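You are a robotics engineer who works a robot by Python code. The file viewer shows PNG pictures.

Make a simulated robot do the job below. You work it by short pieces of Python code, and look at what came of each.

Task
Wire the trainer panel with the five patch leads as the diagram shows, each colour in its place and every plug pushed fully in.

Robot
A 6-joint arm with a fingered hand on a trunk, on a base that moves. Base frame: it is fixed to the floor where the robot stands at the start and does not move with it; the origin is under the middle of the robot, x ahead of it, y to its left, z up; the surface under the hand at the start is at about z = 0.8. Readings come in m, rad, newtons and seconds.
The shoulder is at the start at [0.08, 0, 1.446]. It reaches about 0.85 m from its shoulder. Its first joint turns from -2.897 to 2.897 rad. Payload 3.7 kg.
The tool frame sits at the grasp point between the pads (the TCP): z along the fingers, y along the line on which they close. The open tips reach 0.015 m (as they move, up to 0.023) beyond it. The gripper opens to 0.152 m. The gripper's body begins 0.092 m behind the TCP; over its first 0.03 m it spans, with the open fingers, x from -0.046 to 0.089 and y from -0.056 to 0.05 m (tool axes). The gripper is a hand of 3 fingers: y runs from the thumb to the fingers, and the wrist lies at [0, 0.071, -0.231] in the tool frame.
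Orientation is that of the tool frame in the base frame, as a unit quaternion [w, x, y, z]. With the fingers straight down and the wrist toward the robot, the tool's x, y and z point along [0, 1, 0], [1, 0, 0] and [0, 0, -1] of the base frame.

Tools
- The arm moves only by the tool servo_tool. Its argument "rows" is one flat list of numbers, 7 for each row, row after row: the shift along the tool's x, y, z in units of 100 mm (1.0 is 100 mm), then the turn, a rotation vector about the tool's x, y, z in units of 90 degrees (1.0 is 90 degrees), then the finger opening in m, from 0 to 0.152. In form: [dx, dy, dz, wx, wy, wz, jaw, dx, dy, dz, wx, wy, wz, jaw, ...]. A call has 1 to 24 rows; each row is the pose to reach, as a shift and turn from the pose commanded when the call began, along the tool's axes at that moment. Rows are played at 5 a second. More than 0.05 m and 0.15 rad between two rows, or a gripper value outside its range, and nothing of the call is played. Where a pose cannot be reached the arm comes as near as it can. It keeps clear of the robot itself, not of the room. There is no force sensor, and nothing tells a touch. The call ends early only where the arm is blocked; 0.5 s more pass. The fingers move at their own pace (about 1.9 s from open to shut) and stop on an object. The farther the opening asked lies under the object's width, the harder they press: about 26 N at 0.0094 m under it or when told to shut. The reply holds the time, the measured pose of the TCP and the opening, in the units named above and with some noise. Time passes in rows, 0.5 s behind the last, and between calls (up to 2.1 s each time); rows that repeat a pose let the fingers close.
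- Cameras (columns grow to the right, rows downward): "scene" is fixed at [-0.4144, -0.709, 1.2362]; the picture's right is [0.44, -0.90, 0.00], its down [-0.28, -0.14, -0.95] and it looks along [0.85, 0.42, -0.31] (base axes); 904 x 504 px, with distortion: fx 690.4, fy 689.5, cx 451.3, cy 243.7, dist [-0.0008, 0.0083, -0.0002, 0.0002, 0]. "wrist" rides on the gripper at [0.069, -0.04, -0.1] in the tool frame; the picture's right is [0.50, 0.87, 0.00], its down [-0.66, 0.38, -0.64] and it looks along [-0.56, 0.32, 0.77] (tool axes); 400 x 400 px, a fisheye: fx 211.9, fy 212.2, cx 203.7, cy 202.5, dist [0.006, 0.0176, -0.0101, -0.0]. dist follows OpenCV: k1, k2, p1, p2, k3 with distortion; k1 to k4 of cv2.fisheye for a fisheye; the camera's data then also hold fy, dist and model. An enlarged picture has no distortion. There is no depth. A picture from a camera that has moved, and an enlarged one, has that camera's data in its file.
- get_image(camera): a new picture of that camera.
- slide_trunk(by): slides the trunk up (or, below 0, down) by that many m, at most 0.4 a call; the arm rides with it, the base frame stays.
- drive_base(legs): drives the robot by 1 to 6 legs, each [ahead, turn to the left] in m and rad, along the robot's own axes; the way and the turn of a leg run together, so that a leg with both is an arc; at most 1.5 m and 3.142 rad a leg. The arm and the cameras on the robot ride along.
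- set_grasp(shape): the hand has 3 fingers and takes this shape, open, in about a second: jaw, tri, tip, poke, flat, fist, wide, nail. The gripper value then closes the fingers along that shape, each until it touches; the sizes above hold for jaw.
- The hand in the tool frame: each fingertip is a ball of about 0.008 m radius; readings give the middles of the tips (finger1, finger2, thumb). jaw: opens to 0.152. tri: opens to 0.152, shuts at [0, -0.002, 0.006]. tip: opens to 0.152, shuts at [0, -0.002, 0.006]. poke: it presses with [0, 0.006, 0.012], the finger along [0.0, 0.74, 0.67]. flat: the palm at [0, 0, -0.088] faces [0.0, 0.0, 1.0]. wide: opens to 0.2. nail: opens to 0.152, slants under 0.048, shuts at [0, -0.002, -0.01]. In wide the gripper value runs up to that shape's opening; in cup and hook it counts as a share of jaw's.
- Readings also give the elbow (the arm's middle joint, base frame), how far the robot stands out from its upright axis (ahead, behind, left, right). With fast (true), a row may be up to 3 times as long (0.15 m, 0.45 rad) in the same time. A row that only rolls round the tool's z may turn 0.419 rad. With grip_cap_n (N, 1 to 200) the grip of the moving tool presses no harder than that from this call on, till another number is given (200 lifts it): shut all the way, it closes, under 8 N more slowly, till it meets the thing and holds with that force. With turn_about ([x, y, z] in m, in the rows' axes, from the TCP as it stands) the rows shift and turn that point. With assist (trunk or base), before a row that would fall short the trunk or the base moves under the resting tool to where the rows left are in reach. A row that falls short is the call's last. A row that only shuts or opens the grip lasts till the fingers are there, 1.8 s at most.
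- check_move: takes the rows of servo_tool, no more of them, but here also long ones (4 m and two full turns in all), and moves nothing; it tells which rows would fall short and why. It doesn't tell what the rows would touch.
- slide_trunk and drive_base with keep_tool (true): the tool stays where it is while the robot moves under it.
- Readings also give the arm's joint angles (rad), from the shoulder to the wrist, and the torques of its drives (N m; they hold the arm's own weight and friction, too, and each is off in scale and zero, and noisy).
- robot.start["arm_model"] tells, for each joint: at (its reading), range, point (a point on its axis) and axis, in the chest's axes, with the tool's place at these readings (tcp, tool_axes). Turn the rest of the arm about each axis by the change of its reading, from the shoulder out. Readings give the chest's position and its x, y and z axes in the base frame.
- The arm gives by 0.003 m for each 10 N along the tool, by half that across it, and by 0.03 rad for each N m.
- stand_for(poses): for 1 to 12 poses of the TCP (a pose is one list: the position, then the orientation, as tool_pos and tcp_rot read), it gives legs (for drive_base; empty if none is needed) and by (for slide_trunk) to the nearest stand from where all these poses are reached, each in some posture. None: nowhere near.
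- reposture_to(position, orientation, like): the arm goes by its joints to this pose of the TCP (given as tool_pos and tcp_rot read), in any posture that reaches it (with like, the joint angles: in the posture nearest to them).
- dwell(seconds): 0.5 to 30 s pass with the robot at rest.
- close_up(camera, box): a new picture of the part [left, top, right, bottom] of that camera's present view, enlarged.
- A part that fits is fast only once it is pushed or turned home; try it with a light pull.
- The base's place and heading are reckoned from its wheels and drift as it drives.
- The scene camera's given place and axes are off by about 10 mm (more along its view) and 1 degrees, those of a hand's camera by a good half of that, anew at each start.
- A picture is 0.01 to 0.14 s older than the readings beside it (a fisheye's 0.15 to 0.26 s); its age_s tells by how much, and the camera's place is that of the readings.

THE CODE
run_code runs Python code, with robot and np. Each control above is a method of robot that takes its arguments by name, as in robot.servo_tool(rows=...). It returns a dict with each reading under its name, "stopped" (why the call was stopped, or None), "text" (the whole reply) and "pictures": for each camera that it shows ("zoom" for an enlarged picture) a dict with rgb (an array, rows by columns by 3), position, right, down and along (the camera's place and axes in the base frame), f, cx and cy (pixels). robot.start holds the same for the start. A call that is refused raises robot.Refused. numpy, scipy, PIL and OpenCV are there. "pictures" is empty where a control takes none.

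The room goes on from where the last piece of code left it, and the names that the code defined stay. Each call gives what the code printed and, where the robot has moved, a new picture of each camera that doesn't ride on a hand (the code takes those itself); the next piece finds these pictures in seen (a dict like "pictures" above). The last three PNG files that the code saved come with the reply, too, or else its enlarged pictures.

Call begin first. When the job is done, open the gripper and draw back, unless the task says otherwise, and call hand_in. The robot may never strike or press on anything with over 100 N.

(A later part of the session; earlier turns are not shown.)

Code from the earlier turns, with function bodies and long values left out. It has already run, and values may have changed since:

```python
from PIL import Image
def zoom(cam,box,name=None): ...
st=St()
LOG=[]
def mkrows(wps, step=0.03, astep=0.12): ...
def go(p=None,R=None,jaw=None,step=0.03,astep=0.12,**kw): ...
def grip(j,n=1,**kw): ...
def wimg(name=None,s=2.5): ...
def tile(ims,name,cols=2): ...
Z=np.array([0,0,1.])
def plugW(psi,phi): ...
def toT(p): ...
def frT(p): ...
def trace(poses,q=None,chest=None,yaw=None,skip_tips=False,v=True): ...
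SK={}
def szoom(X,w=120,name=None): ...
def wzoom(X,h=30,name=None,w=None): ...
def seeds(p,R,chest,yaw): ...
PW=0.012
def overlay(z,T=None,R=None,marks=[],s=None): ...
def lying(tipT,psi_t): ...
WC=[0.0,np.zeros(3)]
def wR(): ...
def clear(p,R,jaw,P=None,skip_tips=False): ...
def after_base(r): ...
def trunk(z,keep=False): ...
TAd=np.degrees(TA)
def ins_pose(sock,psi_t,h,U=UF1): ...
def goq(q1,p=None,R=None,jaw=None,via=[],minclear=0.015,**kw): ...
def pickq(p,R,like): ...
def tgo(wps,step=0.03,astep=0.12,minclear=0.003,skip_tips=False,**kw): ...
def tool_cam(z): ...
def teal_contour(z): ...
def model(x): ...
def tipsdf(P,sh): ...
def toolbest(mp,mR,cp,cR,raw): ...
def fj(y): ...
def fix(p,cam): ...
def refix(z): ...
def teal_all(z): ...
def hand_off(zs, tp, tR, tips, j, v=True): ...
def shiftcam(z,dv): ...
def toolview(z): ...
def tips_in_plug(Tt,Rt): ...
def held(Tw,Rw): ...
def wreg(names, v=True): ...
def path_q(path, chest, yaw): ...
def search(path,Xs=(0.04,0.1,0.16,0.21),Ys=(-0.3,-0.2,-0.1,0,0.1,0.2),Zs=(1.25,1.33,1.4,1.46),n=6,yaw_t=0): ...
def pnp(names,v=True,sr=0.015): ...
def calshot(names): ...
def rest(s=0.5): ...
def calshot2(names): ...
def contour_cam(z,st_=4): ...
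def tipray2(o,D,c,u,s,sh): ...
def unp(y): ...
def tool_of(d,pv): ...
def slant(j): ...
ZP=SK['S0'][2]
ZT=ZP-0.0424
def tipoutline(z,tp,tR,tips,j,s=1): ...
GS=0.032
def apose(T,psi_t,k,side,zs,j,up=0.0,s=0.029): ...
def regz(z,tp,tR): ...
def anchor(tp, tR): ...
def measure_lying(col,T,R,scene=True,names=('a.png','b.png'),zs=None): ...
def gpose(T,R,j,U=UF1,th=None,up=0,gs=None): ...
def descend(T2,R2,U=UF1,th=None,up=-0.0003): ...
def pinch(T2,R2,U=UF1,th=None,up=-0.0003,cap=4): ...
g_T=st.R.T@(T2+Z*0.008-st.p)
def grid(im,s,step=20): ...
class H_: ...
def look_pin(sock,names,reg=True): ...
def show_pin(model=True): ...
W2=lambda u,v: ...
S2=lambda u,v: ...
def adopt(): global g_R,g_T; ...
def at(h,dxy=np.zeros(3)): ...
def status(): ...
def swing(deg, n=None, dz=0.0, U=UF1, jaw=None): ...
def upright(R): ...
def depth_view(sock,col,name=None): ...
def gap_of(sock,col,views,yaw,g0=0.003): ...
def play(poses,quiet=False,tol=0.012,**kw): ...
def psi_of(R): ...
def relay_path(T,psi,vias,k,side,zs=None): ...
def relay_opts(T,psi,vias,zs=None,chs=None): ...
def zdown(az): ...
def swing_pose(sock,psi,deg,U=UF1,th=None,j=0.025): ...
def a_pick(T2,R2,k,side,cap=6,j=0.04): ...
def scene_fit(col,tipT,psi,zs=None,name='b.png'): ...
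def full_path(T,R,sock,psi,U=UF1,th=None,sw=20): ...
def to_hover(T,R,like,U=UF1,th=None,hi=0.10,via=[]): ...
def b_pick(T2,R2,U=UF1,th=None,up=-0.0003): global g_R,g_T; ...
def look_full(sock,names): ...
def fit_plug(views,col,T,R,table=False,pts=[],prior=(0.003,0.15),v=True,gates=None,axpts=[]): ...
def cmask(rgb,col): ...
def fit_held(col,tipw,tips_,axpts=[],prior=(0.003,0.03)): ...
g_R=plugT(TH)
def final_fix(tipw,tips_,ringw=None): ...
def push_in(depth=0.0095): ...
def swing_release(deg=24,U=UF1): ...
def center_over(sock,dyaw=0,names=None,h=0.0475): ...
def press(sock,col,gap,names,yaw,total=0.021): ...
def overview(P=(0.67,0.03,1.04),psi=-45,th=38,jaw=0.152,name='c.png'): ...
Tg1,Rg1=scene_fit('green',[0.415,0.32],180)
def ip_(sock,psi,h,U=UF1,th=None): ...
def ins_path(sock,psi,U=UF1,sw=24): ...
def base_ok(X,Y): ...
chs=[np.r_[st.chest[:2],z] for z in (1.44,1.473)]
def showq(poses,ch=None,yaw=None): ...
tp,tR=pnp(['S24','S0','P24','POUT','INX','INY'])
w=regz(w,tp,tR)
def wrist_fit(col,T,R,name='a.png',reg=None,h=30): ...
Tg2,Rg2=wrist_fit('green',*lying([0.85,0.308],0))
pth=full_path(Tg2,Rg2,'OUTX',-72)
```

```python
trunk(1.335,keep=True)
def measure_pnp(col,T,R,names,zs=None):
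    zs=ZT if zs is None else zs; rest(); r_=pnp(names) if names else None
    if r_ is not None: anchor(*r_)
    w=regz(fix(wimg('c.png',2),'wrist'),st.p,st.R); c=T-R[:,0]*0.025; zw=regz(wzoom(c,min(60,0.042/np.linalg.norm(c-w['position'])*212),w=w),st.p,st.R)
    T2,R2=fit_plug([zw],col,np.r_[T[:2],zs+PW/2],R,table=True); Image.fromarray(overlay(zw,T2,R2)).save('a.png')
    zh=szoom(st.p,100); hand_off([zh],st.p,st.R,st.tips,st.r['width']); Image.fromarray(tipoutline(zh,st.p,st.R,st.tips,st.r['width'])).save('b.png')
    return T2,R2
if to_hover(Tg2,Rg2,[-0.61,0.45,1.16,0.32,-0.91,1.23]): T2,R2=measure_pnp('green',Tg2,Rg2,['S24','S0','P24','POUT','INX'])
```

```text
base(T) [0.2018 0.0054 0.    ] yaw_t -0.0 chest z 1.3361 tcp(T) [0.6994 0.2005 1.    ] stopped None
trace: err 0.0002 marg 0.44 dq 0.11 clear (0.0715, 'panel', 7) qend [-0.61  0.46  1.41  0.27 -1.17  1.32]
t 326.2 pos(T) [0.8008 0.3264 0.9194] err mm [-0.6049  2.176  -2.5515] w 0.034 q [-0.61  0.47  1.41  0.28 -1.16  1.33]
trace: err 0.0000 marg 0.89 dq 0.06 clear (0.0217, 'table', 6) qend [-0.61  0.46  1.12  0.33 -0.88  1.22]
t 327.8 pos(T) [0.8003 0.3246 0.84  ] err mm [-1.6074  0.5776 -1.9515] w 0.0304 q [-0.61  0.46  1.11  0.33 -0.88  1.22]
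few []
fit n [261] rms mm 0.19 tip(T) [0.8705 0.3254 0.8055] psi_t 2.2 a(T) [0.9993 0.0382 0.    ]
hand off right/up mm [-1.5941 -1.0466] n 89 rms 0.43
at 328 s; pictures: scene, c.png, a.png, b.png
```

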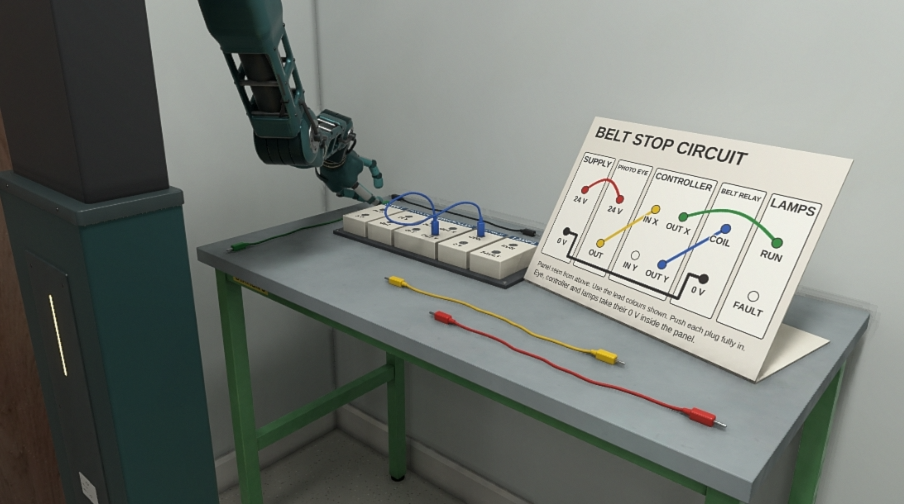

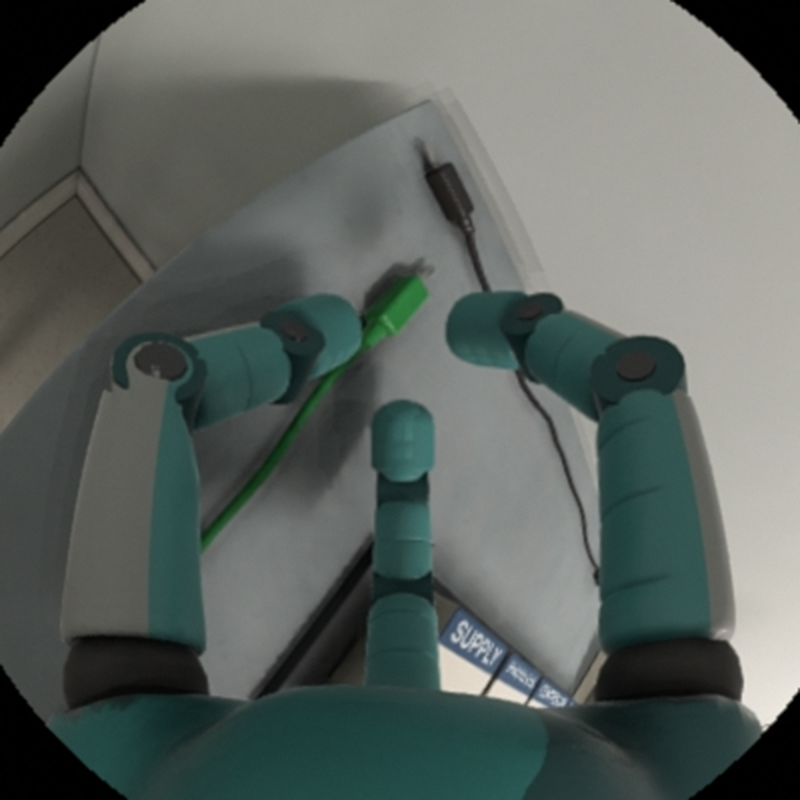

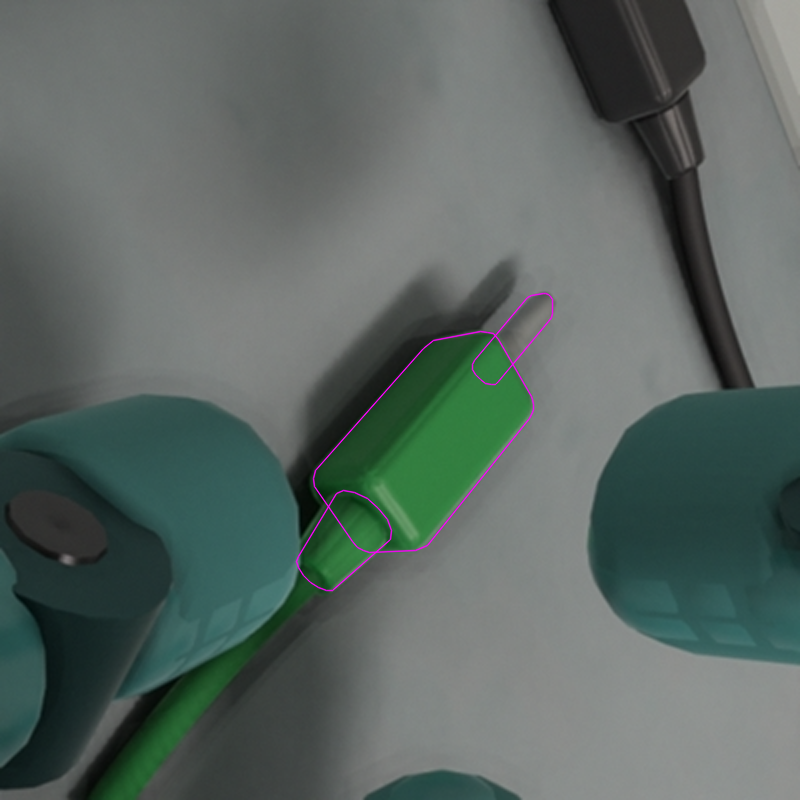

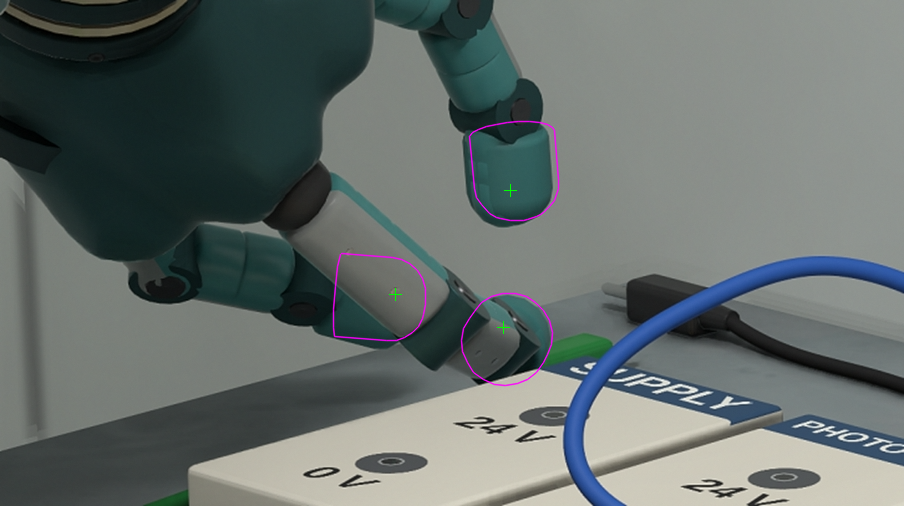

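```python
zw=regz(wzoom(T2-R2[:,0]*0.025,55),st.p,st.R); T2,R2=fit_plug([zw],'green',T2+Z*0.0013,R2,table=True)
if b_pick(T2,R2):
    a0=overlay(zoom('wrist',[160,120,250,210]),s=1); Rv=plugW(-72+TAd,90)
    tgo([(st.p+Z*0.10,st.R,0.0),held(frT([0.80,0.17,0.93]),plugW(-45+TAd,30)),held(frT([0.76,0.06,0.93]),plugW(-68+TAd,70)),held(SK['OUTX']+frT([0.005,0.005,0.06]),Rv)],step=0.018,astep=0.07); rest(); print(st.tips.ravel()*1000)
    tile([a0,overlay(zoom('wrist',[160,120,250,210]),s=1)],'a.png'); szoom(SK['OUTX']+frT([0,0.08,0.05]),300,'b.png'); wimg('c.png',2)
```

```text
fit n [246] rms mm 0.14 tip(T) [0.8694 0.3258 0.8068] psi_t 2.0 a(T) [0.9994 0.034  0.    ]
trace: err 0.0001 marg 0.72 dq 0.06 clear (0.0148, 'table', 8) qend [-0.57  0.62  0.76  0.44 -0.7   1.06]
t 330.2 pos(T) [0.8369 0.3258 0.8208] err mm [-1.9377  1.5213 -1.3635] w 0.0257 q [-0.56  0.62  0.76  0.44 -0.71  1.06]
tips [ 12.1   7.2   4.2 -13.3   6.9   5.8   0.3 -14.8   4.8]
t 332.9 pos(T) [0.8344 0.3242 0.8197] err mm [-2.7181  0.2425  0.1961] w 0.0166 q [-0.56  0.61  0.75  0.45 -0.7   1.05]
tips [ 10.7   5.7   2.7 -12.3   7.2   4.8   0.3 -14.8   4.8]
w 0.0174 tips [ 10.1   6.3   3.2 -12.3   7.2   4.8  -0.1 -16.3   4.6]
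side distance 0.026478859492055168
trace: err 0.0000 marg 0.31 dq 0.12 clear (0.0298, 'table', 6) qend [ 0.37  0.58  1.22  1.17 -1.69  2.39]
t 342.8 pos(T) [0.7313 0.0095 0.9324] err mm [-1.3055  1.3054 -1.8369] w 0.0165 q [ 0.38  0.58  1.21  1.17 -1.69  2.38]
[ 10.1   6.3   3.2 -11.7   6.6   5.2   0.1 -15.1   5.3]
at 344 s; pictures: scene, a.png, b.png, c.png
```

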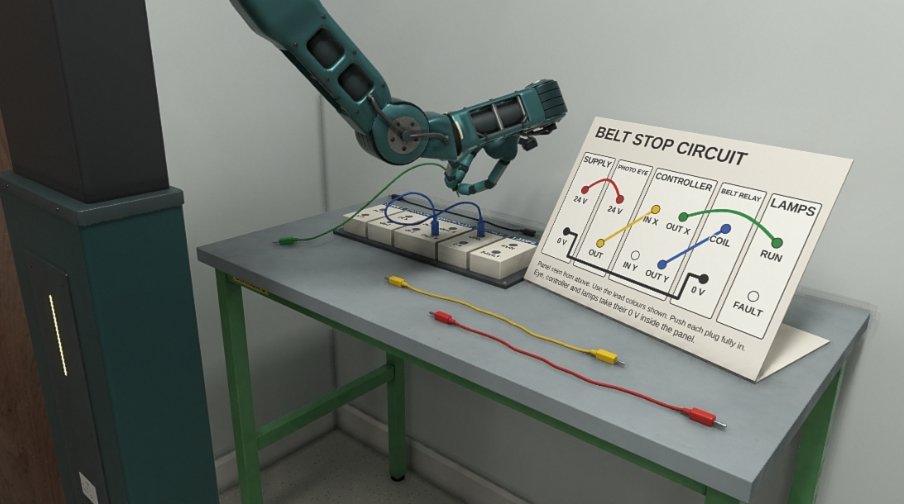

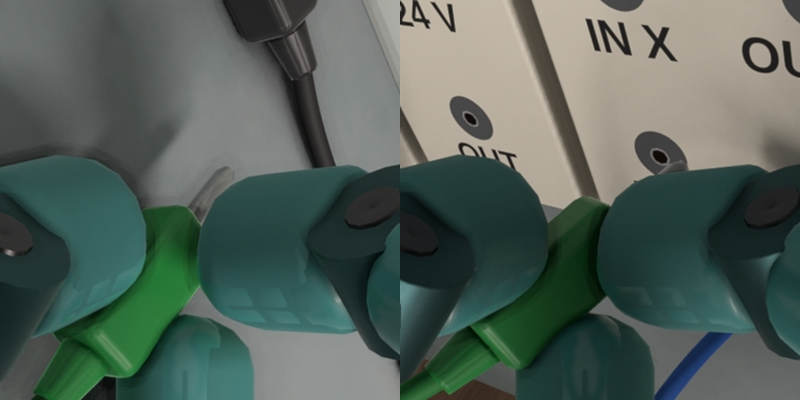

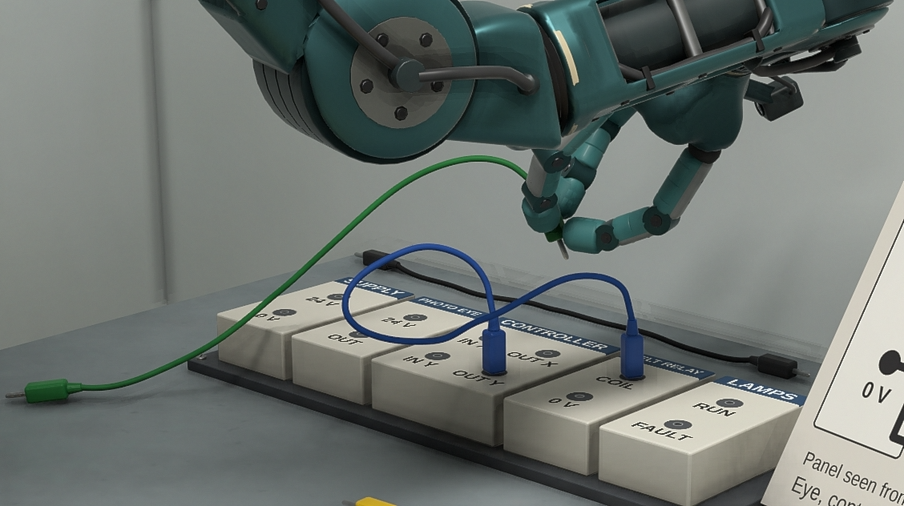

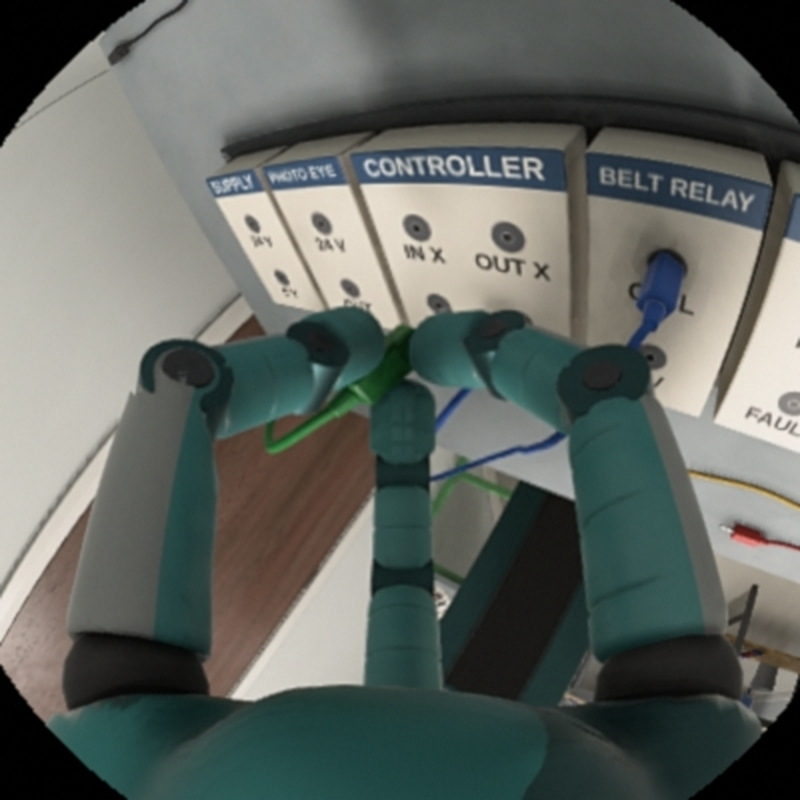

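```python
ims=[];ims2=[]
for cap in (7,8.5):
    grip(0.0,3,grip_cap_n=cap,quiet=True); rest(); print(cap,st.r['width'],st.tips.ravel()*1000)
    ims.append(overlay(zoom('wrist',[160,120,250,210]),s=1)); ims2.append(szoom(st.p-Z*0.005,70)['rgb'][50:450,252:652])
    if np.linalg.norm(st.tips[0][:2])<0.0075: break
tile(ims+ims2,'a.png',cols=len(ims))
```

```text
7 0.0157 [ 10.1   6.3   3.2 -11.5   6.7   5.2   0.2 -14.8   5.8]
8.5 0.015 [  8.7   5.3   4.7 -11.5   6.7   5.2  -0.1 -15.    4.9]
at 346 s; pictures: scene, a.png
```

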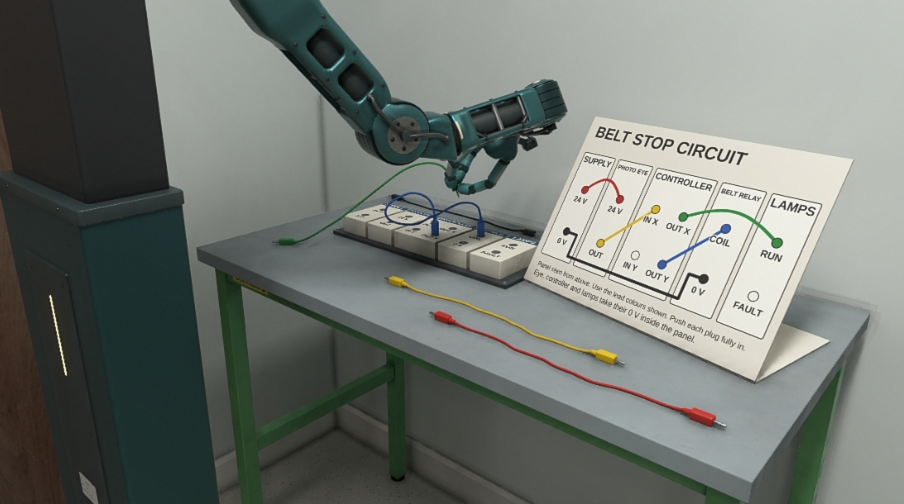

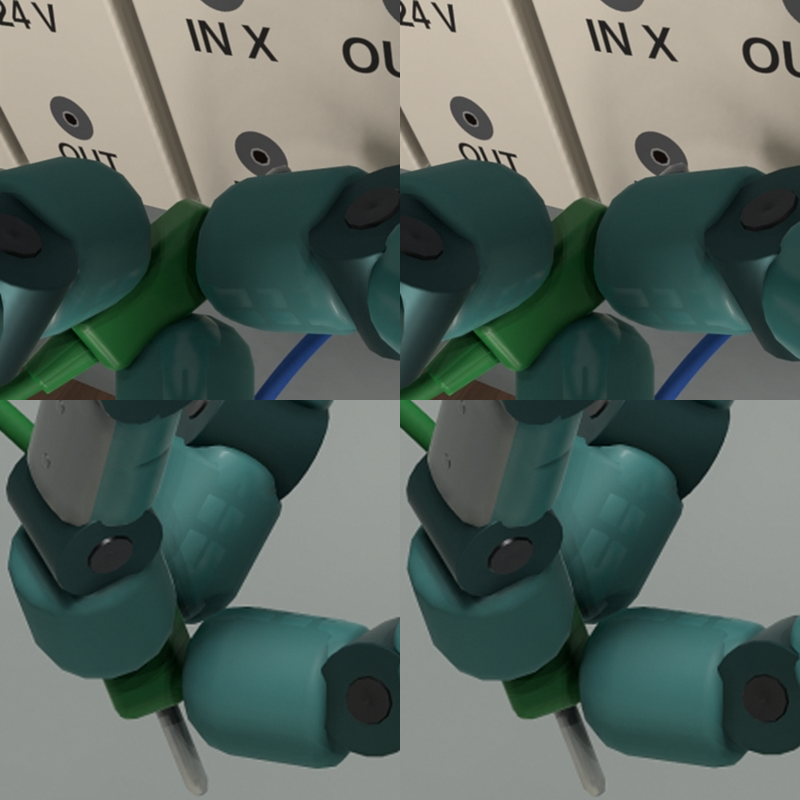

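```python
ims=[];ims2=[]
for cap in (11,13):
    grip(0.0,3,grip_cap_n=cap,quiet=True); rest(); print(cap,st.r['width'],st.tips.ravel()*1000)
    ims.append(overlay(zoom('wrist',[160,120,250,210]),s=1)); ims2.append(szoom(st.p-Z*0.005,70)['rgb'][50:450,252:652])
    if np.linalg.norm(st.tips[0][:2])<0.0075: break
grip(0.0,2,grip_cap_n=8,quiet=True); rest(); print(st.r['width'],st.tips.ravel()*1000); ims.append(overlay(zoom('wrist',[160,120,250,210]),s=1)); ims2.append(szoom(st.p-Z*0.005,70)['rgb'][50:450,252:652])
tile(ims+ims2,'a.png',cols=len(ims))
```

```text
11 0.0145 [  8.7   5.3   4.7 -11.7   5.8   5.3   0.5 -14.7   4.6]
13 0.0141 [  8.7   5.3   4.7 -11.7   5.8   5.3   0.5 -14.7   4.6]
0.0142 [  8.7   5.3   4.7 -10.8   6.9   5.1   0.1 -14.    5. ]
at 350 s; pictures: scene, a.png
```

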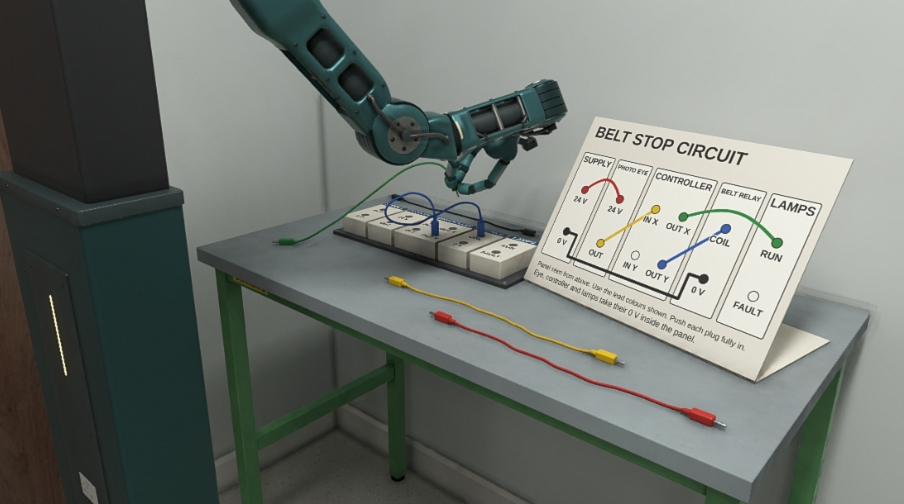

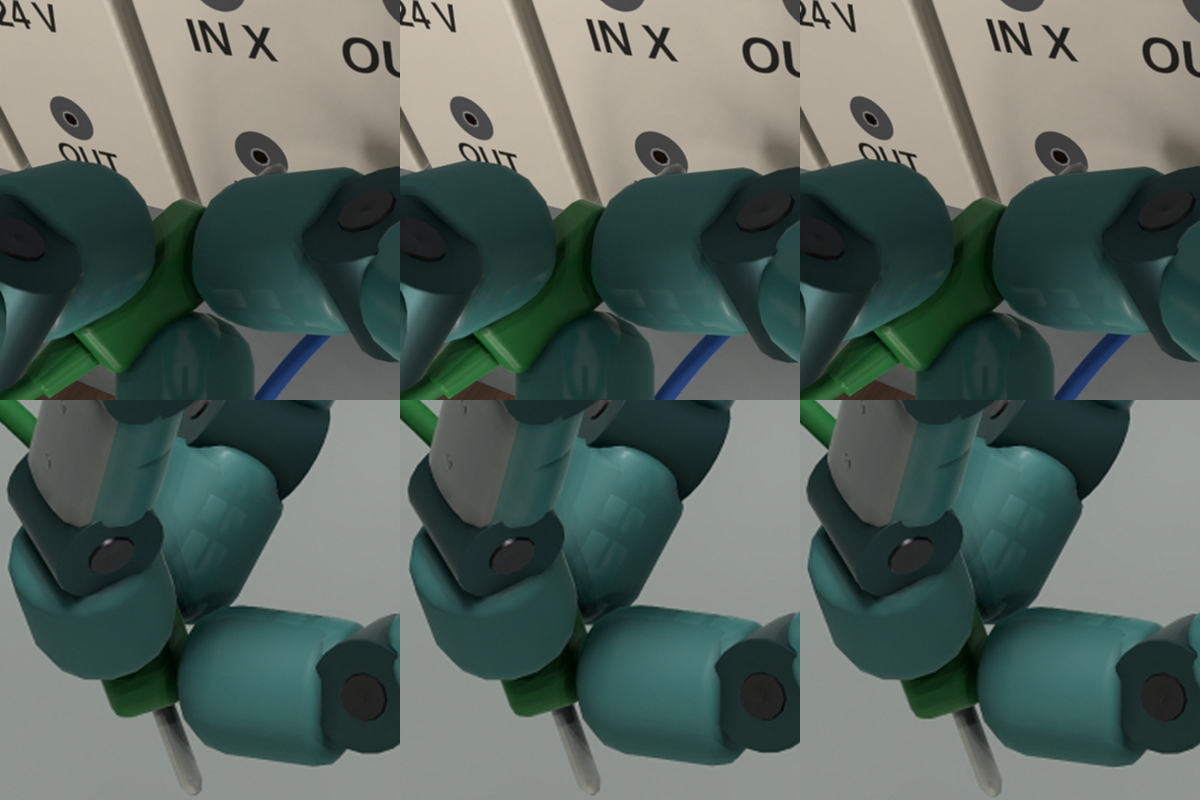

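```python
import inspect
rest()
w=fix(wimg('a.png'),'wrist')
s=robot.get_image(camera='scene')['pictures']['scene']; Image.fromarray(s['rgb']).resize((1808,1008),Image.LANCZOS).save('b.png')
z=szoom(st.p,110,'c.png'); status(); print(g_T,g_R)
```

```text
   meas-cmd [-1.2055  1.3052 -1.6369] tips [  8.7   5.3   4.7 -10.8   6.9   5.1   0.1 -14.    5. ] tq [0.07, 12.74, 0.51, 4.07, 1.25, 0.13, 0.0]
[0.0086 0.0049 0.0333] [[ 0.5332  0.5     0.6824]
 [ 0.3078 -0.866   0.394 ]
 [ 0.788  -0.     -0.6157]]
at 351 s; pictures: scene, a.png, b.png, c.png
```

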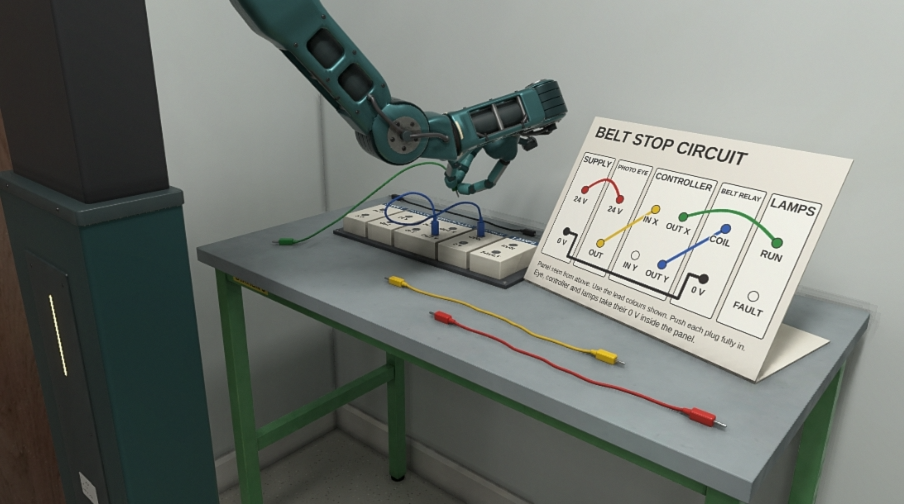

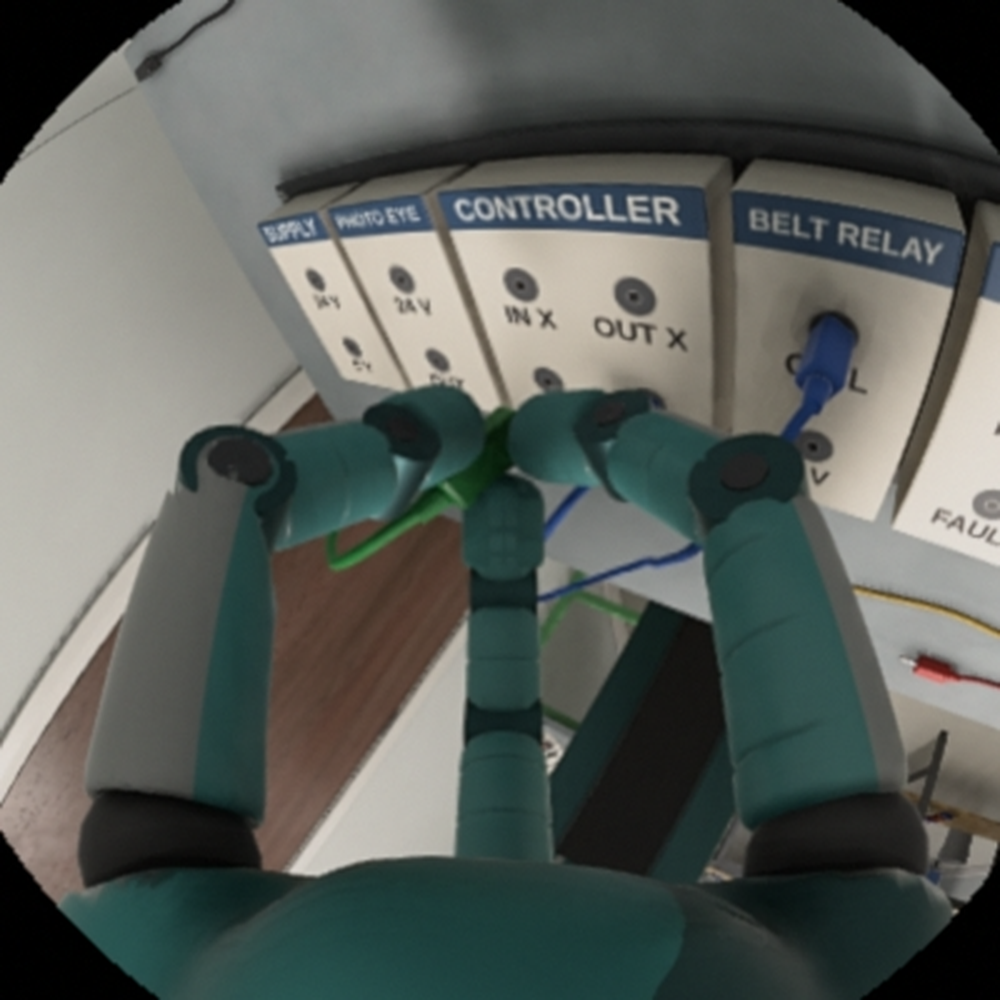

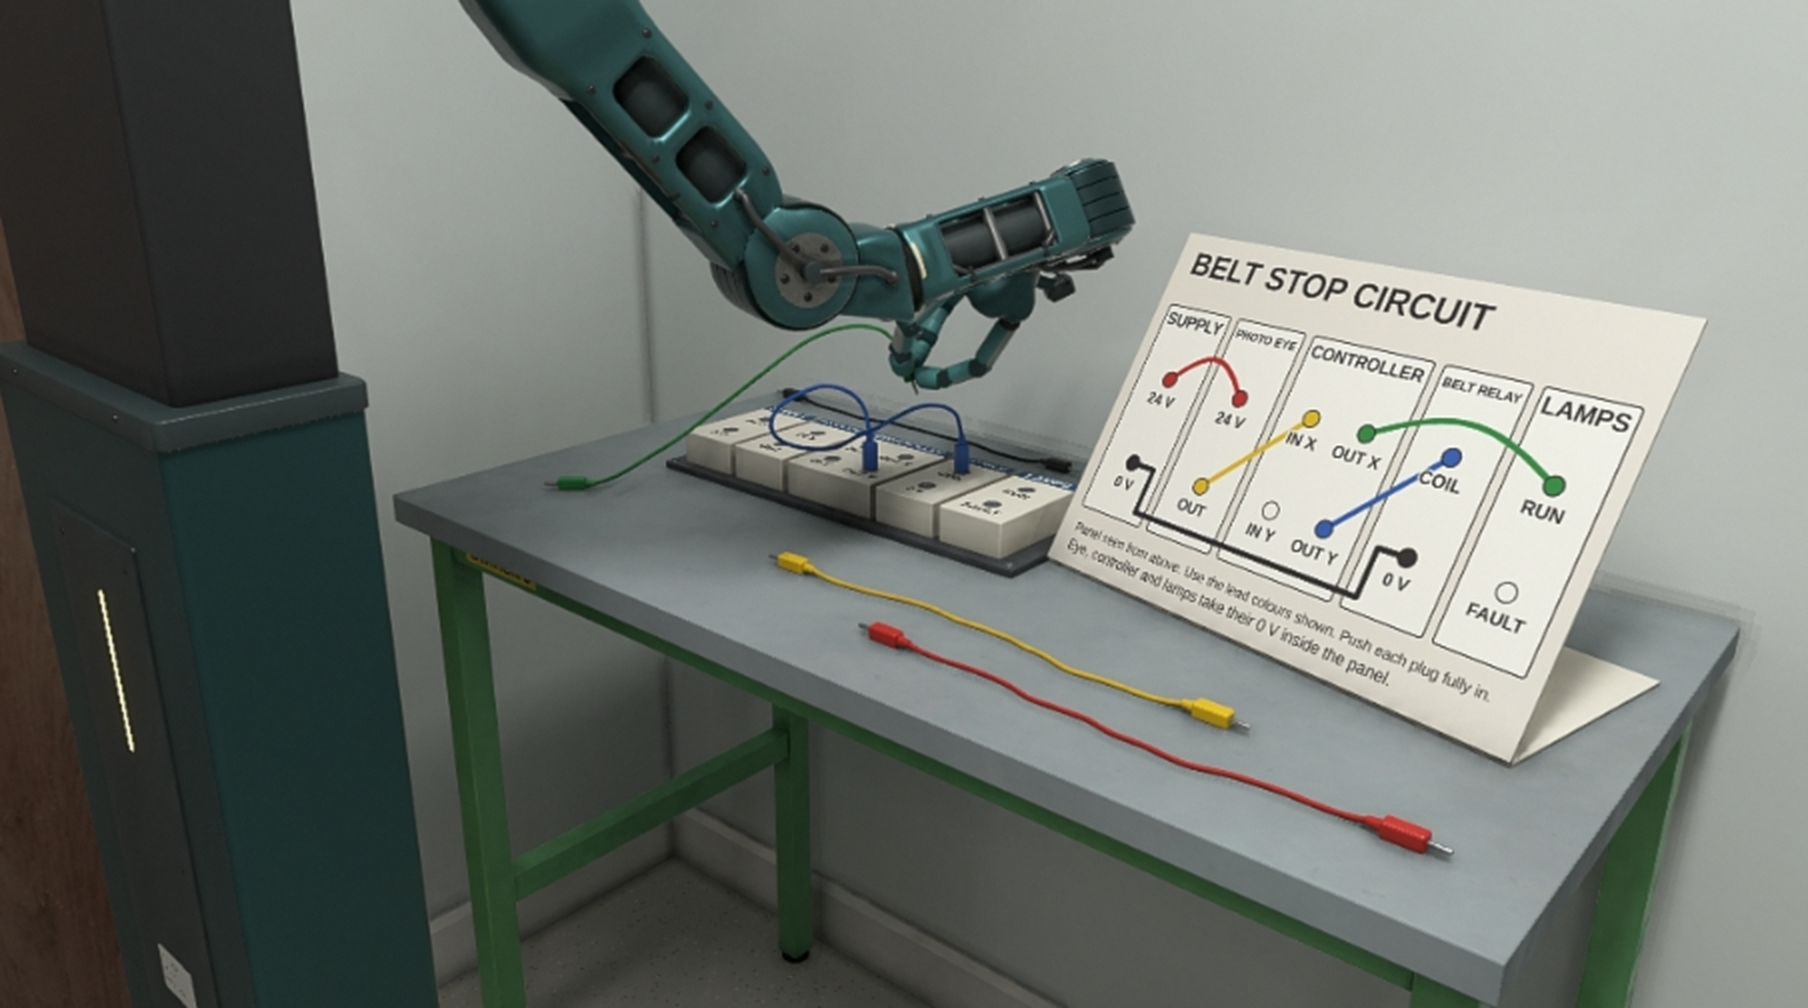

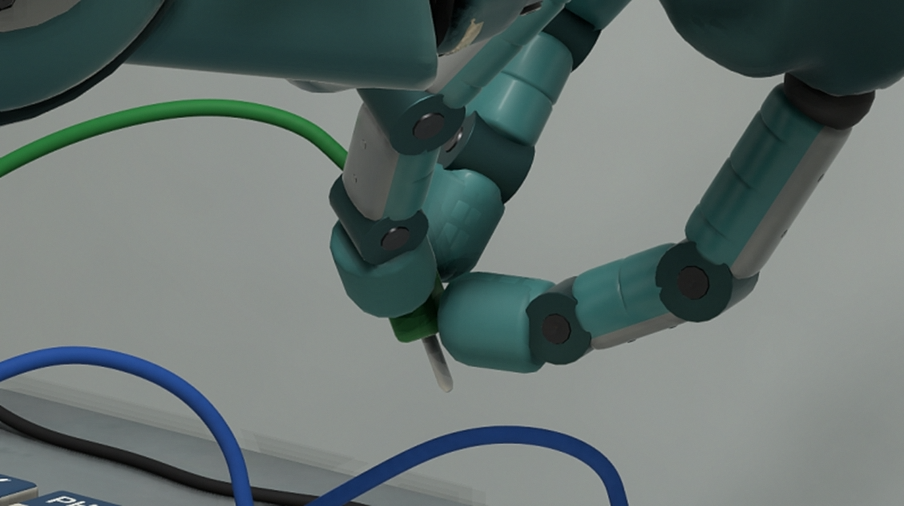

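```python
last=None
for i,r in enumerate(LOG):
    if r['time_s']<120: continue
    t=np.array(r['fingertips'])*1000
    if r['width']<0.02:
        s=np.round(np.r_[np.linalg.norm(t[:,:2],axis=1),t[:,2]],1)
        if last is None or np.abs(s-last).max()>0.45: print(i,r['time_s'],'w',r['width'],'r',s[:3],'z',s[3:],'pos',np.round(toT(wR()@np.array(r['tool_pos'])+WC[1]),3))
        last=s
    else: last=None
print(st.r['text'])
```

```text
90 141.1 w 0.0137 r [10.3 17.1 13.5] z [4.6 6.6 5.1] pos [ 0.692 -0.011  0.858]
91 142.4 w 0.0147 r [11.6 17.1 13.5] z [5.6 6.6 5.1] pos [ 0.69  -0.01   0.887]
93 146.4 w 0.013 r [10.5 17.1 14.3] z [4.7 6.6 6. ] pos [ 0.575 -0.175  0.822]
94 147.3 w 0.0137 r [11.8 17.1 13.3] z [5.1 6.6 5.3] pos [ 0.575 -0.174  0.817]
103 160.2 w 0.0186 r [11.3 13.7 15.7] z [4.3 3.8 5.4] pos [ 0.571 -0.171  0.818]
104 161.0 w 0.0189 r [10.3 13.7 15.7] z [3.7 3.8 5.4] pos [ 0.571 -0.171  0.818]
110 178.3 w 0.0165 r [ 6.2 13.7 15.7] z [1.2 3.8 5.4] pos [ 0.571 -0.171  0.828]
111 182.3 w 0.0153 r [ 6.2 13.6 15.7] z [1.2 5.5 5.4] pos [ 0.588 -0.055  0.904]
116 190.7 w 0.0153 r [ 6.2 14.1 13.5] z [1.2 4.9 5. ] pos [0.672 0.004 0.884]
120 195.5 w 0.0156 r [ 6.2 12.7 13.5] z [1.2 4.8 5. ] pos [0.669 0.001 0.87 ]
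124 198.6 w 0.0157 r [ 6.2 13.  13.5] z [1.2 3.6 5. ] pos [0.671 0.003 0.864]
126 200.7 w 0.0157 r [ 6.2 13.  15.5] z [1.2 3.6 4.7] pos [0.67  0.001 0.867]
127 201.2 w 0.0156 r [ 6.2 12.5 15.5] z [1.2 5.2 4.7] pos [0.67  0.001 0.867]
129 203.6 w 0.0156 r [ 6.2 12.8 15.5] z [1.2 4.7 4.7] pos [0.67  0.005 0.869]
130 204.1 w 0.0172 r [ 6.2 13.5 16. ] z [1.2 5.2 5.2] pos [0.67  0.004 0.869]
136 210.1 w 0.0115 r [10.1 12.7 13.5] z [4.3 6.4 5.8] pos [0.673 0.017 0.872]
138 212.8 w 0.0114 r [ 9.4 12.7 13.4] z [3.9 6.4 5.5] pos [0.674 0.016 0.872]
139 213.8 w 0.0121 r [ 9.4 12.  13.4] z [3.9 5.1 5.5] pos [0.674 0.017 0.87 ]
142 216.9 w 0.0129 r [ 8.6 12.  13.4] z [3.3 5.1 5.5] pos [0.673 0.015 0.868]
143 218.0 w 0.0131 r [ 6.2 12.  13.4] z [1.5 5.1 5.5] pos [0.673 0.014 0.866]
149 225.2 w 0.0 r [ 7.5 10.2  8.4] z [6.  7.1 5.9] pos [0.675 0.017 0.888]
150 226.5 w 0.0006 r [ 6.3 11.2  7.2] z [4.8 7.1 5.5] pos [0.675 0.016 0.886]
151 227.8 w 0.0009 r [ 6.3 10.7  7.2] z [4.8 6.9 5.5] pos [0.673 0.017 0.884]
154 230.0 w 0.0009 r [ 6.3 11.5  7.2] z [4.8 6.  5.5] pos [0.673 0.016 0.883]
155 231.5 w 0.0009 r [ 6.3 10.7  7.2] z [4.8 7.4 5.5] pos [0.674 0.015 0.883]
167 247.2 w 0.0153 r [17.6 12.8 13.8] z [6.4 4.8 6.1] pos [0.536 0.262 0.817]
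180 272.0 w 0.0176 r [11.2 14.6 15.1] z [4.1 3.6 5.4] pos [ 0.58  -0.241  0.82 ]
181 272.8 w 0.0171 r [ 9.9 14.1 15.1] z [3.3 4.6 5.4] pos [ 0.58 -0.24  0.82]
183 274.4 w 0.0149 r [ 6.4 13.7 15.1] z [0.9 4.8 5.4] pos [ 0.579 -0.24   0.825]
184 279.7 w 0.0143 r [ 6.4 13.9 14. ] z [0.9 4.6 4.4] pos [ 0.627 -0.123  0.934]
195 294.6 w 0.0144 r [ 6.4 13.3 14. ] z [0.9 5.4 4.4] pos [ 0.718 -0.062  0.866]
197 297.8 w 0.0142 r [ 6.4 13.9 14. ] z [0.9 4.5 4.4] pos [ 0.718 -0.062  0.869]
198 298.5 w 0.0178 r [15.8 16.6 16.9] z [5.2 6.  6. ] pos [ 0.718 -0.063  0.872]
203 304.3 w 0.0183 r [16.1 16.2 16.2] z [4.9 5.3 6.3] pos [ 0.725 -0.052  0.889]
204 305.6 w 0.0001 r [ 7.2 11.   8.4] z [5.7 7.1 6.9] pos [ 0.725 -0.054  0.89 ]
205 306.1 w 0.0001 r [ 7.2 11.   7.9] z [5.7 7.1 6. ] pos [ 0.725 -0.054  0.89 ]
206 307.9 w 0.0001 r [ 5.9 11.   7.9] z [6.1 7.1 6. ] pos [ 0.726 -0.054  0.884]
208 309.9 w 0.0001 r [ 5.9 11.   7.2] z [6.1 7.1 6.4] pos [ 0.725 -0.054  0.883]
224 332.2 w 0.0199 r [14.1 15.  14.8] z [4.2 5.8 4.8] pos [0.835 0.324 0.82 ]
225 332.9 w 0.0166 r [12.1 14.3 14.8] z [2.7 4.8 4.8] pos [0.834 0.324 0.82 ]
226 333.9 w 0.0174 r [11.9 14.3 16.3] z [3.2 4.8 4.6] pos [0.836 0.325 0.827]
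229 342.8 w 0.0165 r [11.9 13.1 15.5] z [3.2 4.4 4.4] pos [0.731 0.009 0.932]
230 343.3 w 0.016 r [11.9 13.4 15.1] z [3.2 5.2 5.3] pos [0.731 0.009 0.932]
231 344.5 w 0.0157 r [11.9 13.3 14.8] z [3.2 5.2 5.8] pos [0.731 0.01  0.933]
233 345.8 w 0.015 r [10.6 13.3 15. ] z [4.3 5.2 4.9] pos [0.731 0.009 0.933]
239 349.7 w 0.0138 r [10.2 12.8 13.7] z [4.7 5.1 5.7] pos [0.731 0.009 0.933]
240 350.2 w 0.0142 r [10.2 12.8 14. ] z [4.7 5.1 5. ] pos [0.731 0.009 0.933]
time_s: 350.7
tool_pos: [0.7061, -0.1851, 0.9326]
tcp_rot: [-0.278, 0.83, -0.453, -0.169]
width: 0.0143
shape: jaw
fingertips: [[0.0087, 0.0053, 0.0047], [-0.0108, 0.0069, 0.0051], [0.0001, -0.014, 0.005]]
joint angles: [0.375, 0.579, 0.0, 1.211, 1.168, -1.688, 2.384]
joint torques: [0.07, 12.74, 0.51, 4.07, 1.25, 0.13, 0.0]
elbow: [0.444, -0.2021, 1.069]
trunk travel left (down, up): [-0.697, 0.143]
robot x, y, heading: [0.1942, -0.0492, -0.268]
stands out: [0.66, 0.268, 0.304, 0.304]
chest position: [0.1922, -0.0518, 1.3357]
chest axes: [[0.9654, -0.2609, -0.0001], [0.2609, 0.9654, 0.0], [0.0, -0.0001, 1.0]]
at 351 s; pictures: none, as the robot has not moved
```

```python
Tl=frT([0.752,0.030,ZP+PW/2]); Rl=plugW(-72+TAd,0)
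wp=[gpose(Tl,Rl,0.0,up=0.06),gpose(Tl,Rl,0.0,up=0.02)]
ps=mkrows(wp,0.015,0.07); trace(ps); print(len(ps))
trace(mkrows(wp+[gpose(Tl,Rl,0.0,up=0.0)],0.015,0.07),skip_tips=True)
showq(wp)
```

```text
trace: err 0.0000 marg 0.32 dq 0.08 clear (0.0232, 'panel', 6) qend [-0.5   0.32  1.49 -0.55 -1.28  2.53]
26
trace: err 0.0000 marg 0.32 dq 0.08 clear (0.0132, 'panel', 8) qend [-0.5   0.31  1.42 -0.56 -1.22  2.58]
   [0.742 0.061 0.921] [array([-0.5 ,  0.34,  1.61, -0.53, -1.4 ,  2.46])]
   [0.742 0.061 0.881] [array([-0.5 ,  0.32,  1.49, -0.55, -1.28,  2.53])]
at 351 s; pictures: none, as the robot has not moved
```

```python
ok=tgo(wp,step=0.015,astep=0.07); rest(); status()
r_=pnp(['INX','OUTX','INY','P24','B0','RUN','FAULT'])
w=fix(wimg('a.png',2),'wrist'); z=szoom(st.p,100,'b.png')
```

```text
trace: err 0.0000 marg 0.32 dq 0.08 clear (0.0232, 'panel', 6) qend [-0.5   0.32  1.49 -0.55 -1.28  2.53]
t 356.8 pos(T) [0.7412 0.0603 0.8789] err mm [-0.9314 -0.2501 -2.0039] w 0.0147 q [-0.49  0.32  1.48 -0.55 -1.27  2.54]
   meas-cmd [-0.9314 -0.2501 -1.8039] tips [  8.8   5.4   4.  -11.7   7.    4.6  -1.  -14.9   6.6] tq [0.02, 10.3, 0.26, 4.7, -0.83, 0.31, -0.2]
pnp ['B0', 'RUN'] rot(T) deg [4.868  4.1394 4.8382] cam shift [-13.3398 -18.1381  10.9355] rms mrad 0.53 tcp true-cmd (T) [-15.044  -14.6965   6.9151]
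at 357 s; pictures: scene, a.png, b.png
```

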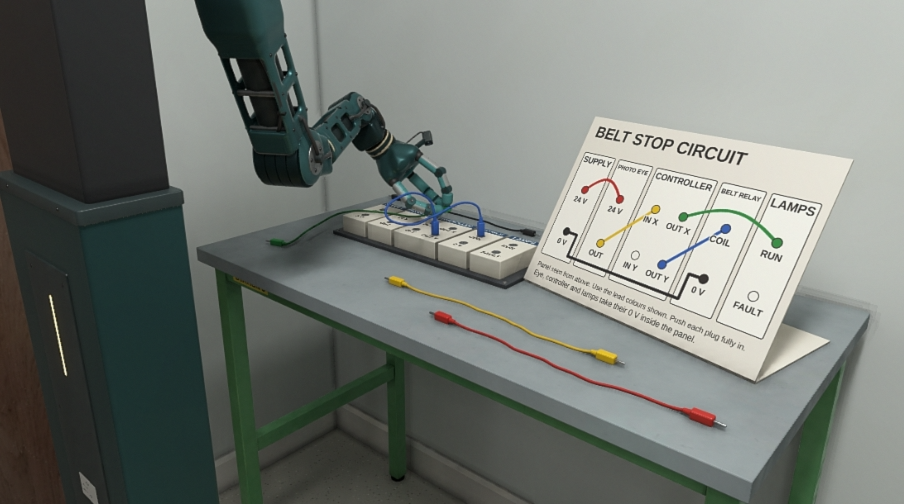

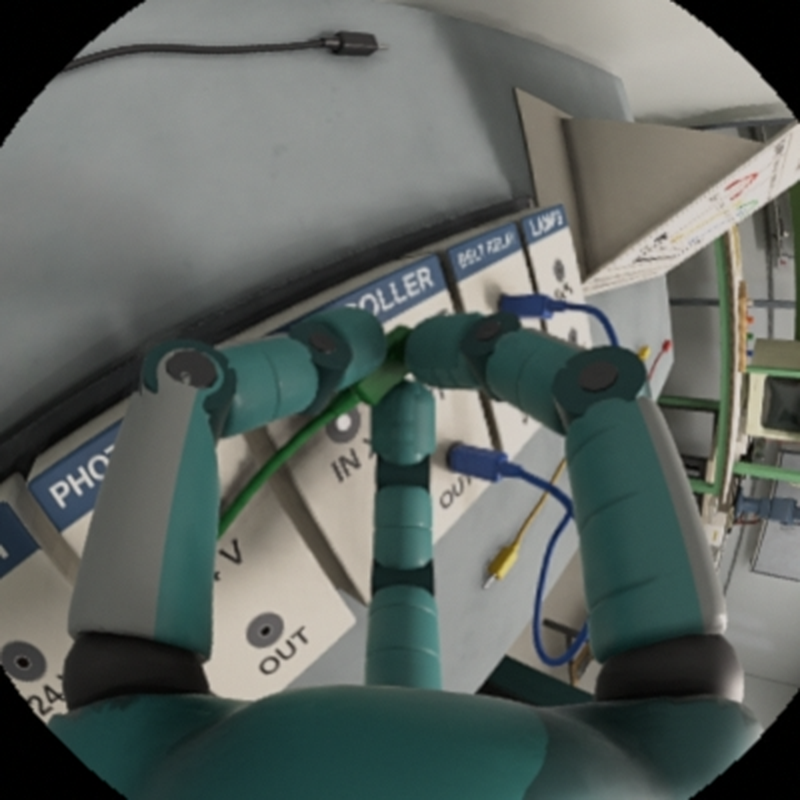

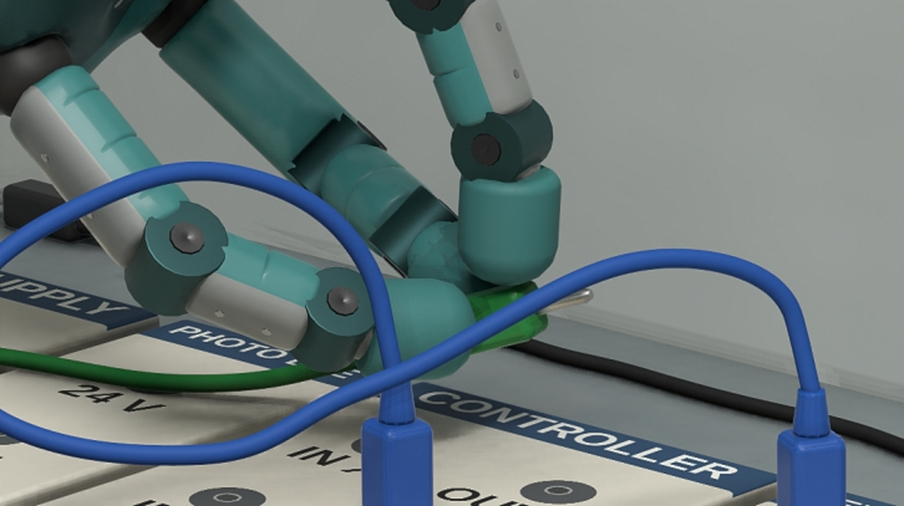

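```python
zh=szoom(st.p,100); off,d=hand_off([zh],st.p,st.R,st.tips,st.r['width']); print(toT(off)*1000)
dz=-off[2]; print('dz',dz)
ims=[]
for up in (0.008,0.003,0.0):
    go(*gpose(Tl,Rl,0.0,up=up+dz),step=0.003); rest(); status(); ims.append(szoom(Tl-Rl[:,0]*0.03,70)['rgb'])
tile(ims,'a.png',cols=2); w=fix(wimg('b.png',2),'wrist')
```

```text
hand off right/up mm [ 0.0891 -2.2481] n 52 rms 0.35
[-0.3933 -0.4742 -2.1639]
dz 0.0021639140840529992
t 358.4 pos(T) [0.7395 0.0606 0.8699] err mm [-2.4302  0.5523 -1.1678] w 0.0151 q [-0.49  0.31  1.46 -0.56 -1.24  2.56]
   meas-cmd [-2.5302  0.5524 -1.1678] tips [  8.8   5.4   4.  -11.7   7.    4.6  -1.  -14.9   6.6] tq [0.46, 10.37, 0.5, 3.76, -0.85, 0.34, -0.24]
t 359.8 pos(T) [0.7403 0.0616 0.8643] err mm [-1.4291  1.2507 -1.7678] w 0.0151 q [-0.49  0.31  1.44 -0.56 -1.23  2.57]
   meas-cmd [-1.4287  1.4507 -1.9678] tips [  8.8   5.4   4.  -11.7   7.    4.6  -1.  -14.9   6.6] tq [-0.13, 10.1, 0.24, 3.86, -0.76, 0.35, -0.18]
t 360.8 pos(T) [0.7412 0.0603 0.8612] err mm [-0.9314 -0.2501 -1.8678] w 0.015 q [-0.49  0.31  1.44 -0.56 -1.22  2.57]
   meas-cmd [-1.9292  1.1515 -1.3678] tips [  8.8   5.4   4.  -11.7   7.    4.6  -1.  -14.9   6.6] tq [-0.11, 9.93, 0.17, 3.77, -0.36, 0.35, 0.02]
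at 361 s; pictures: scene, a.png, b.png
```

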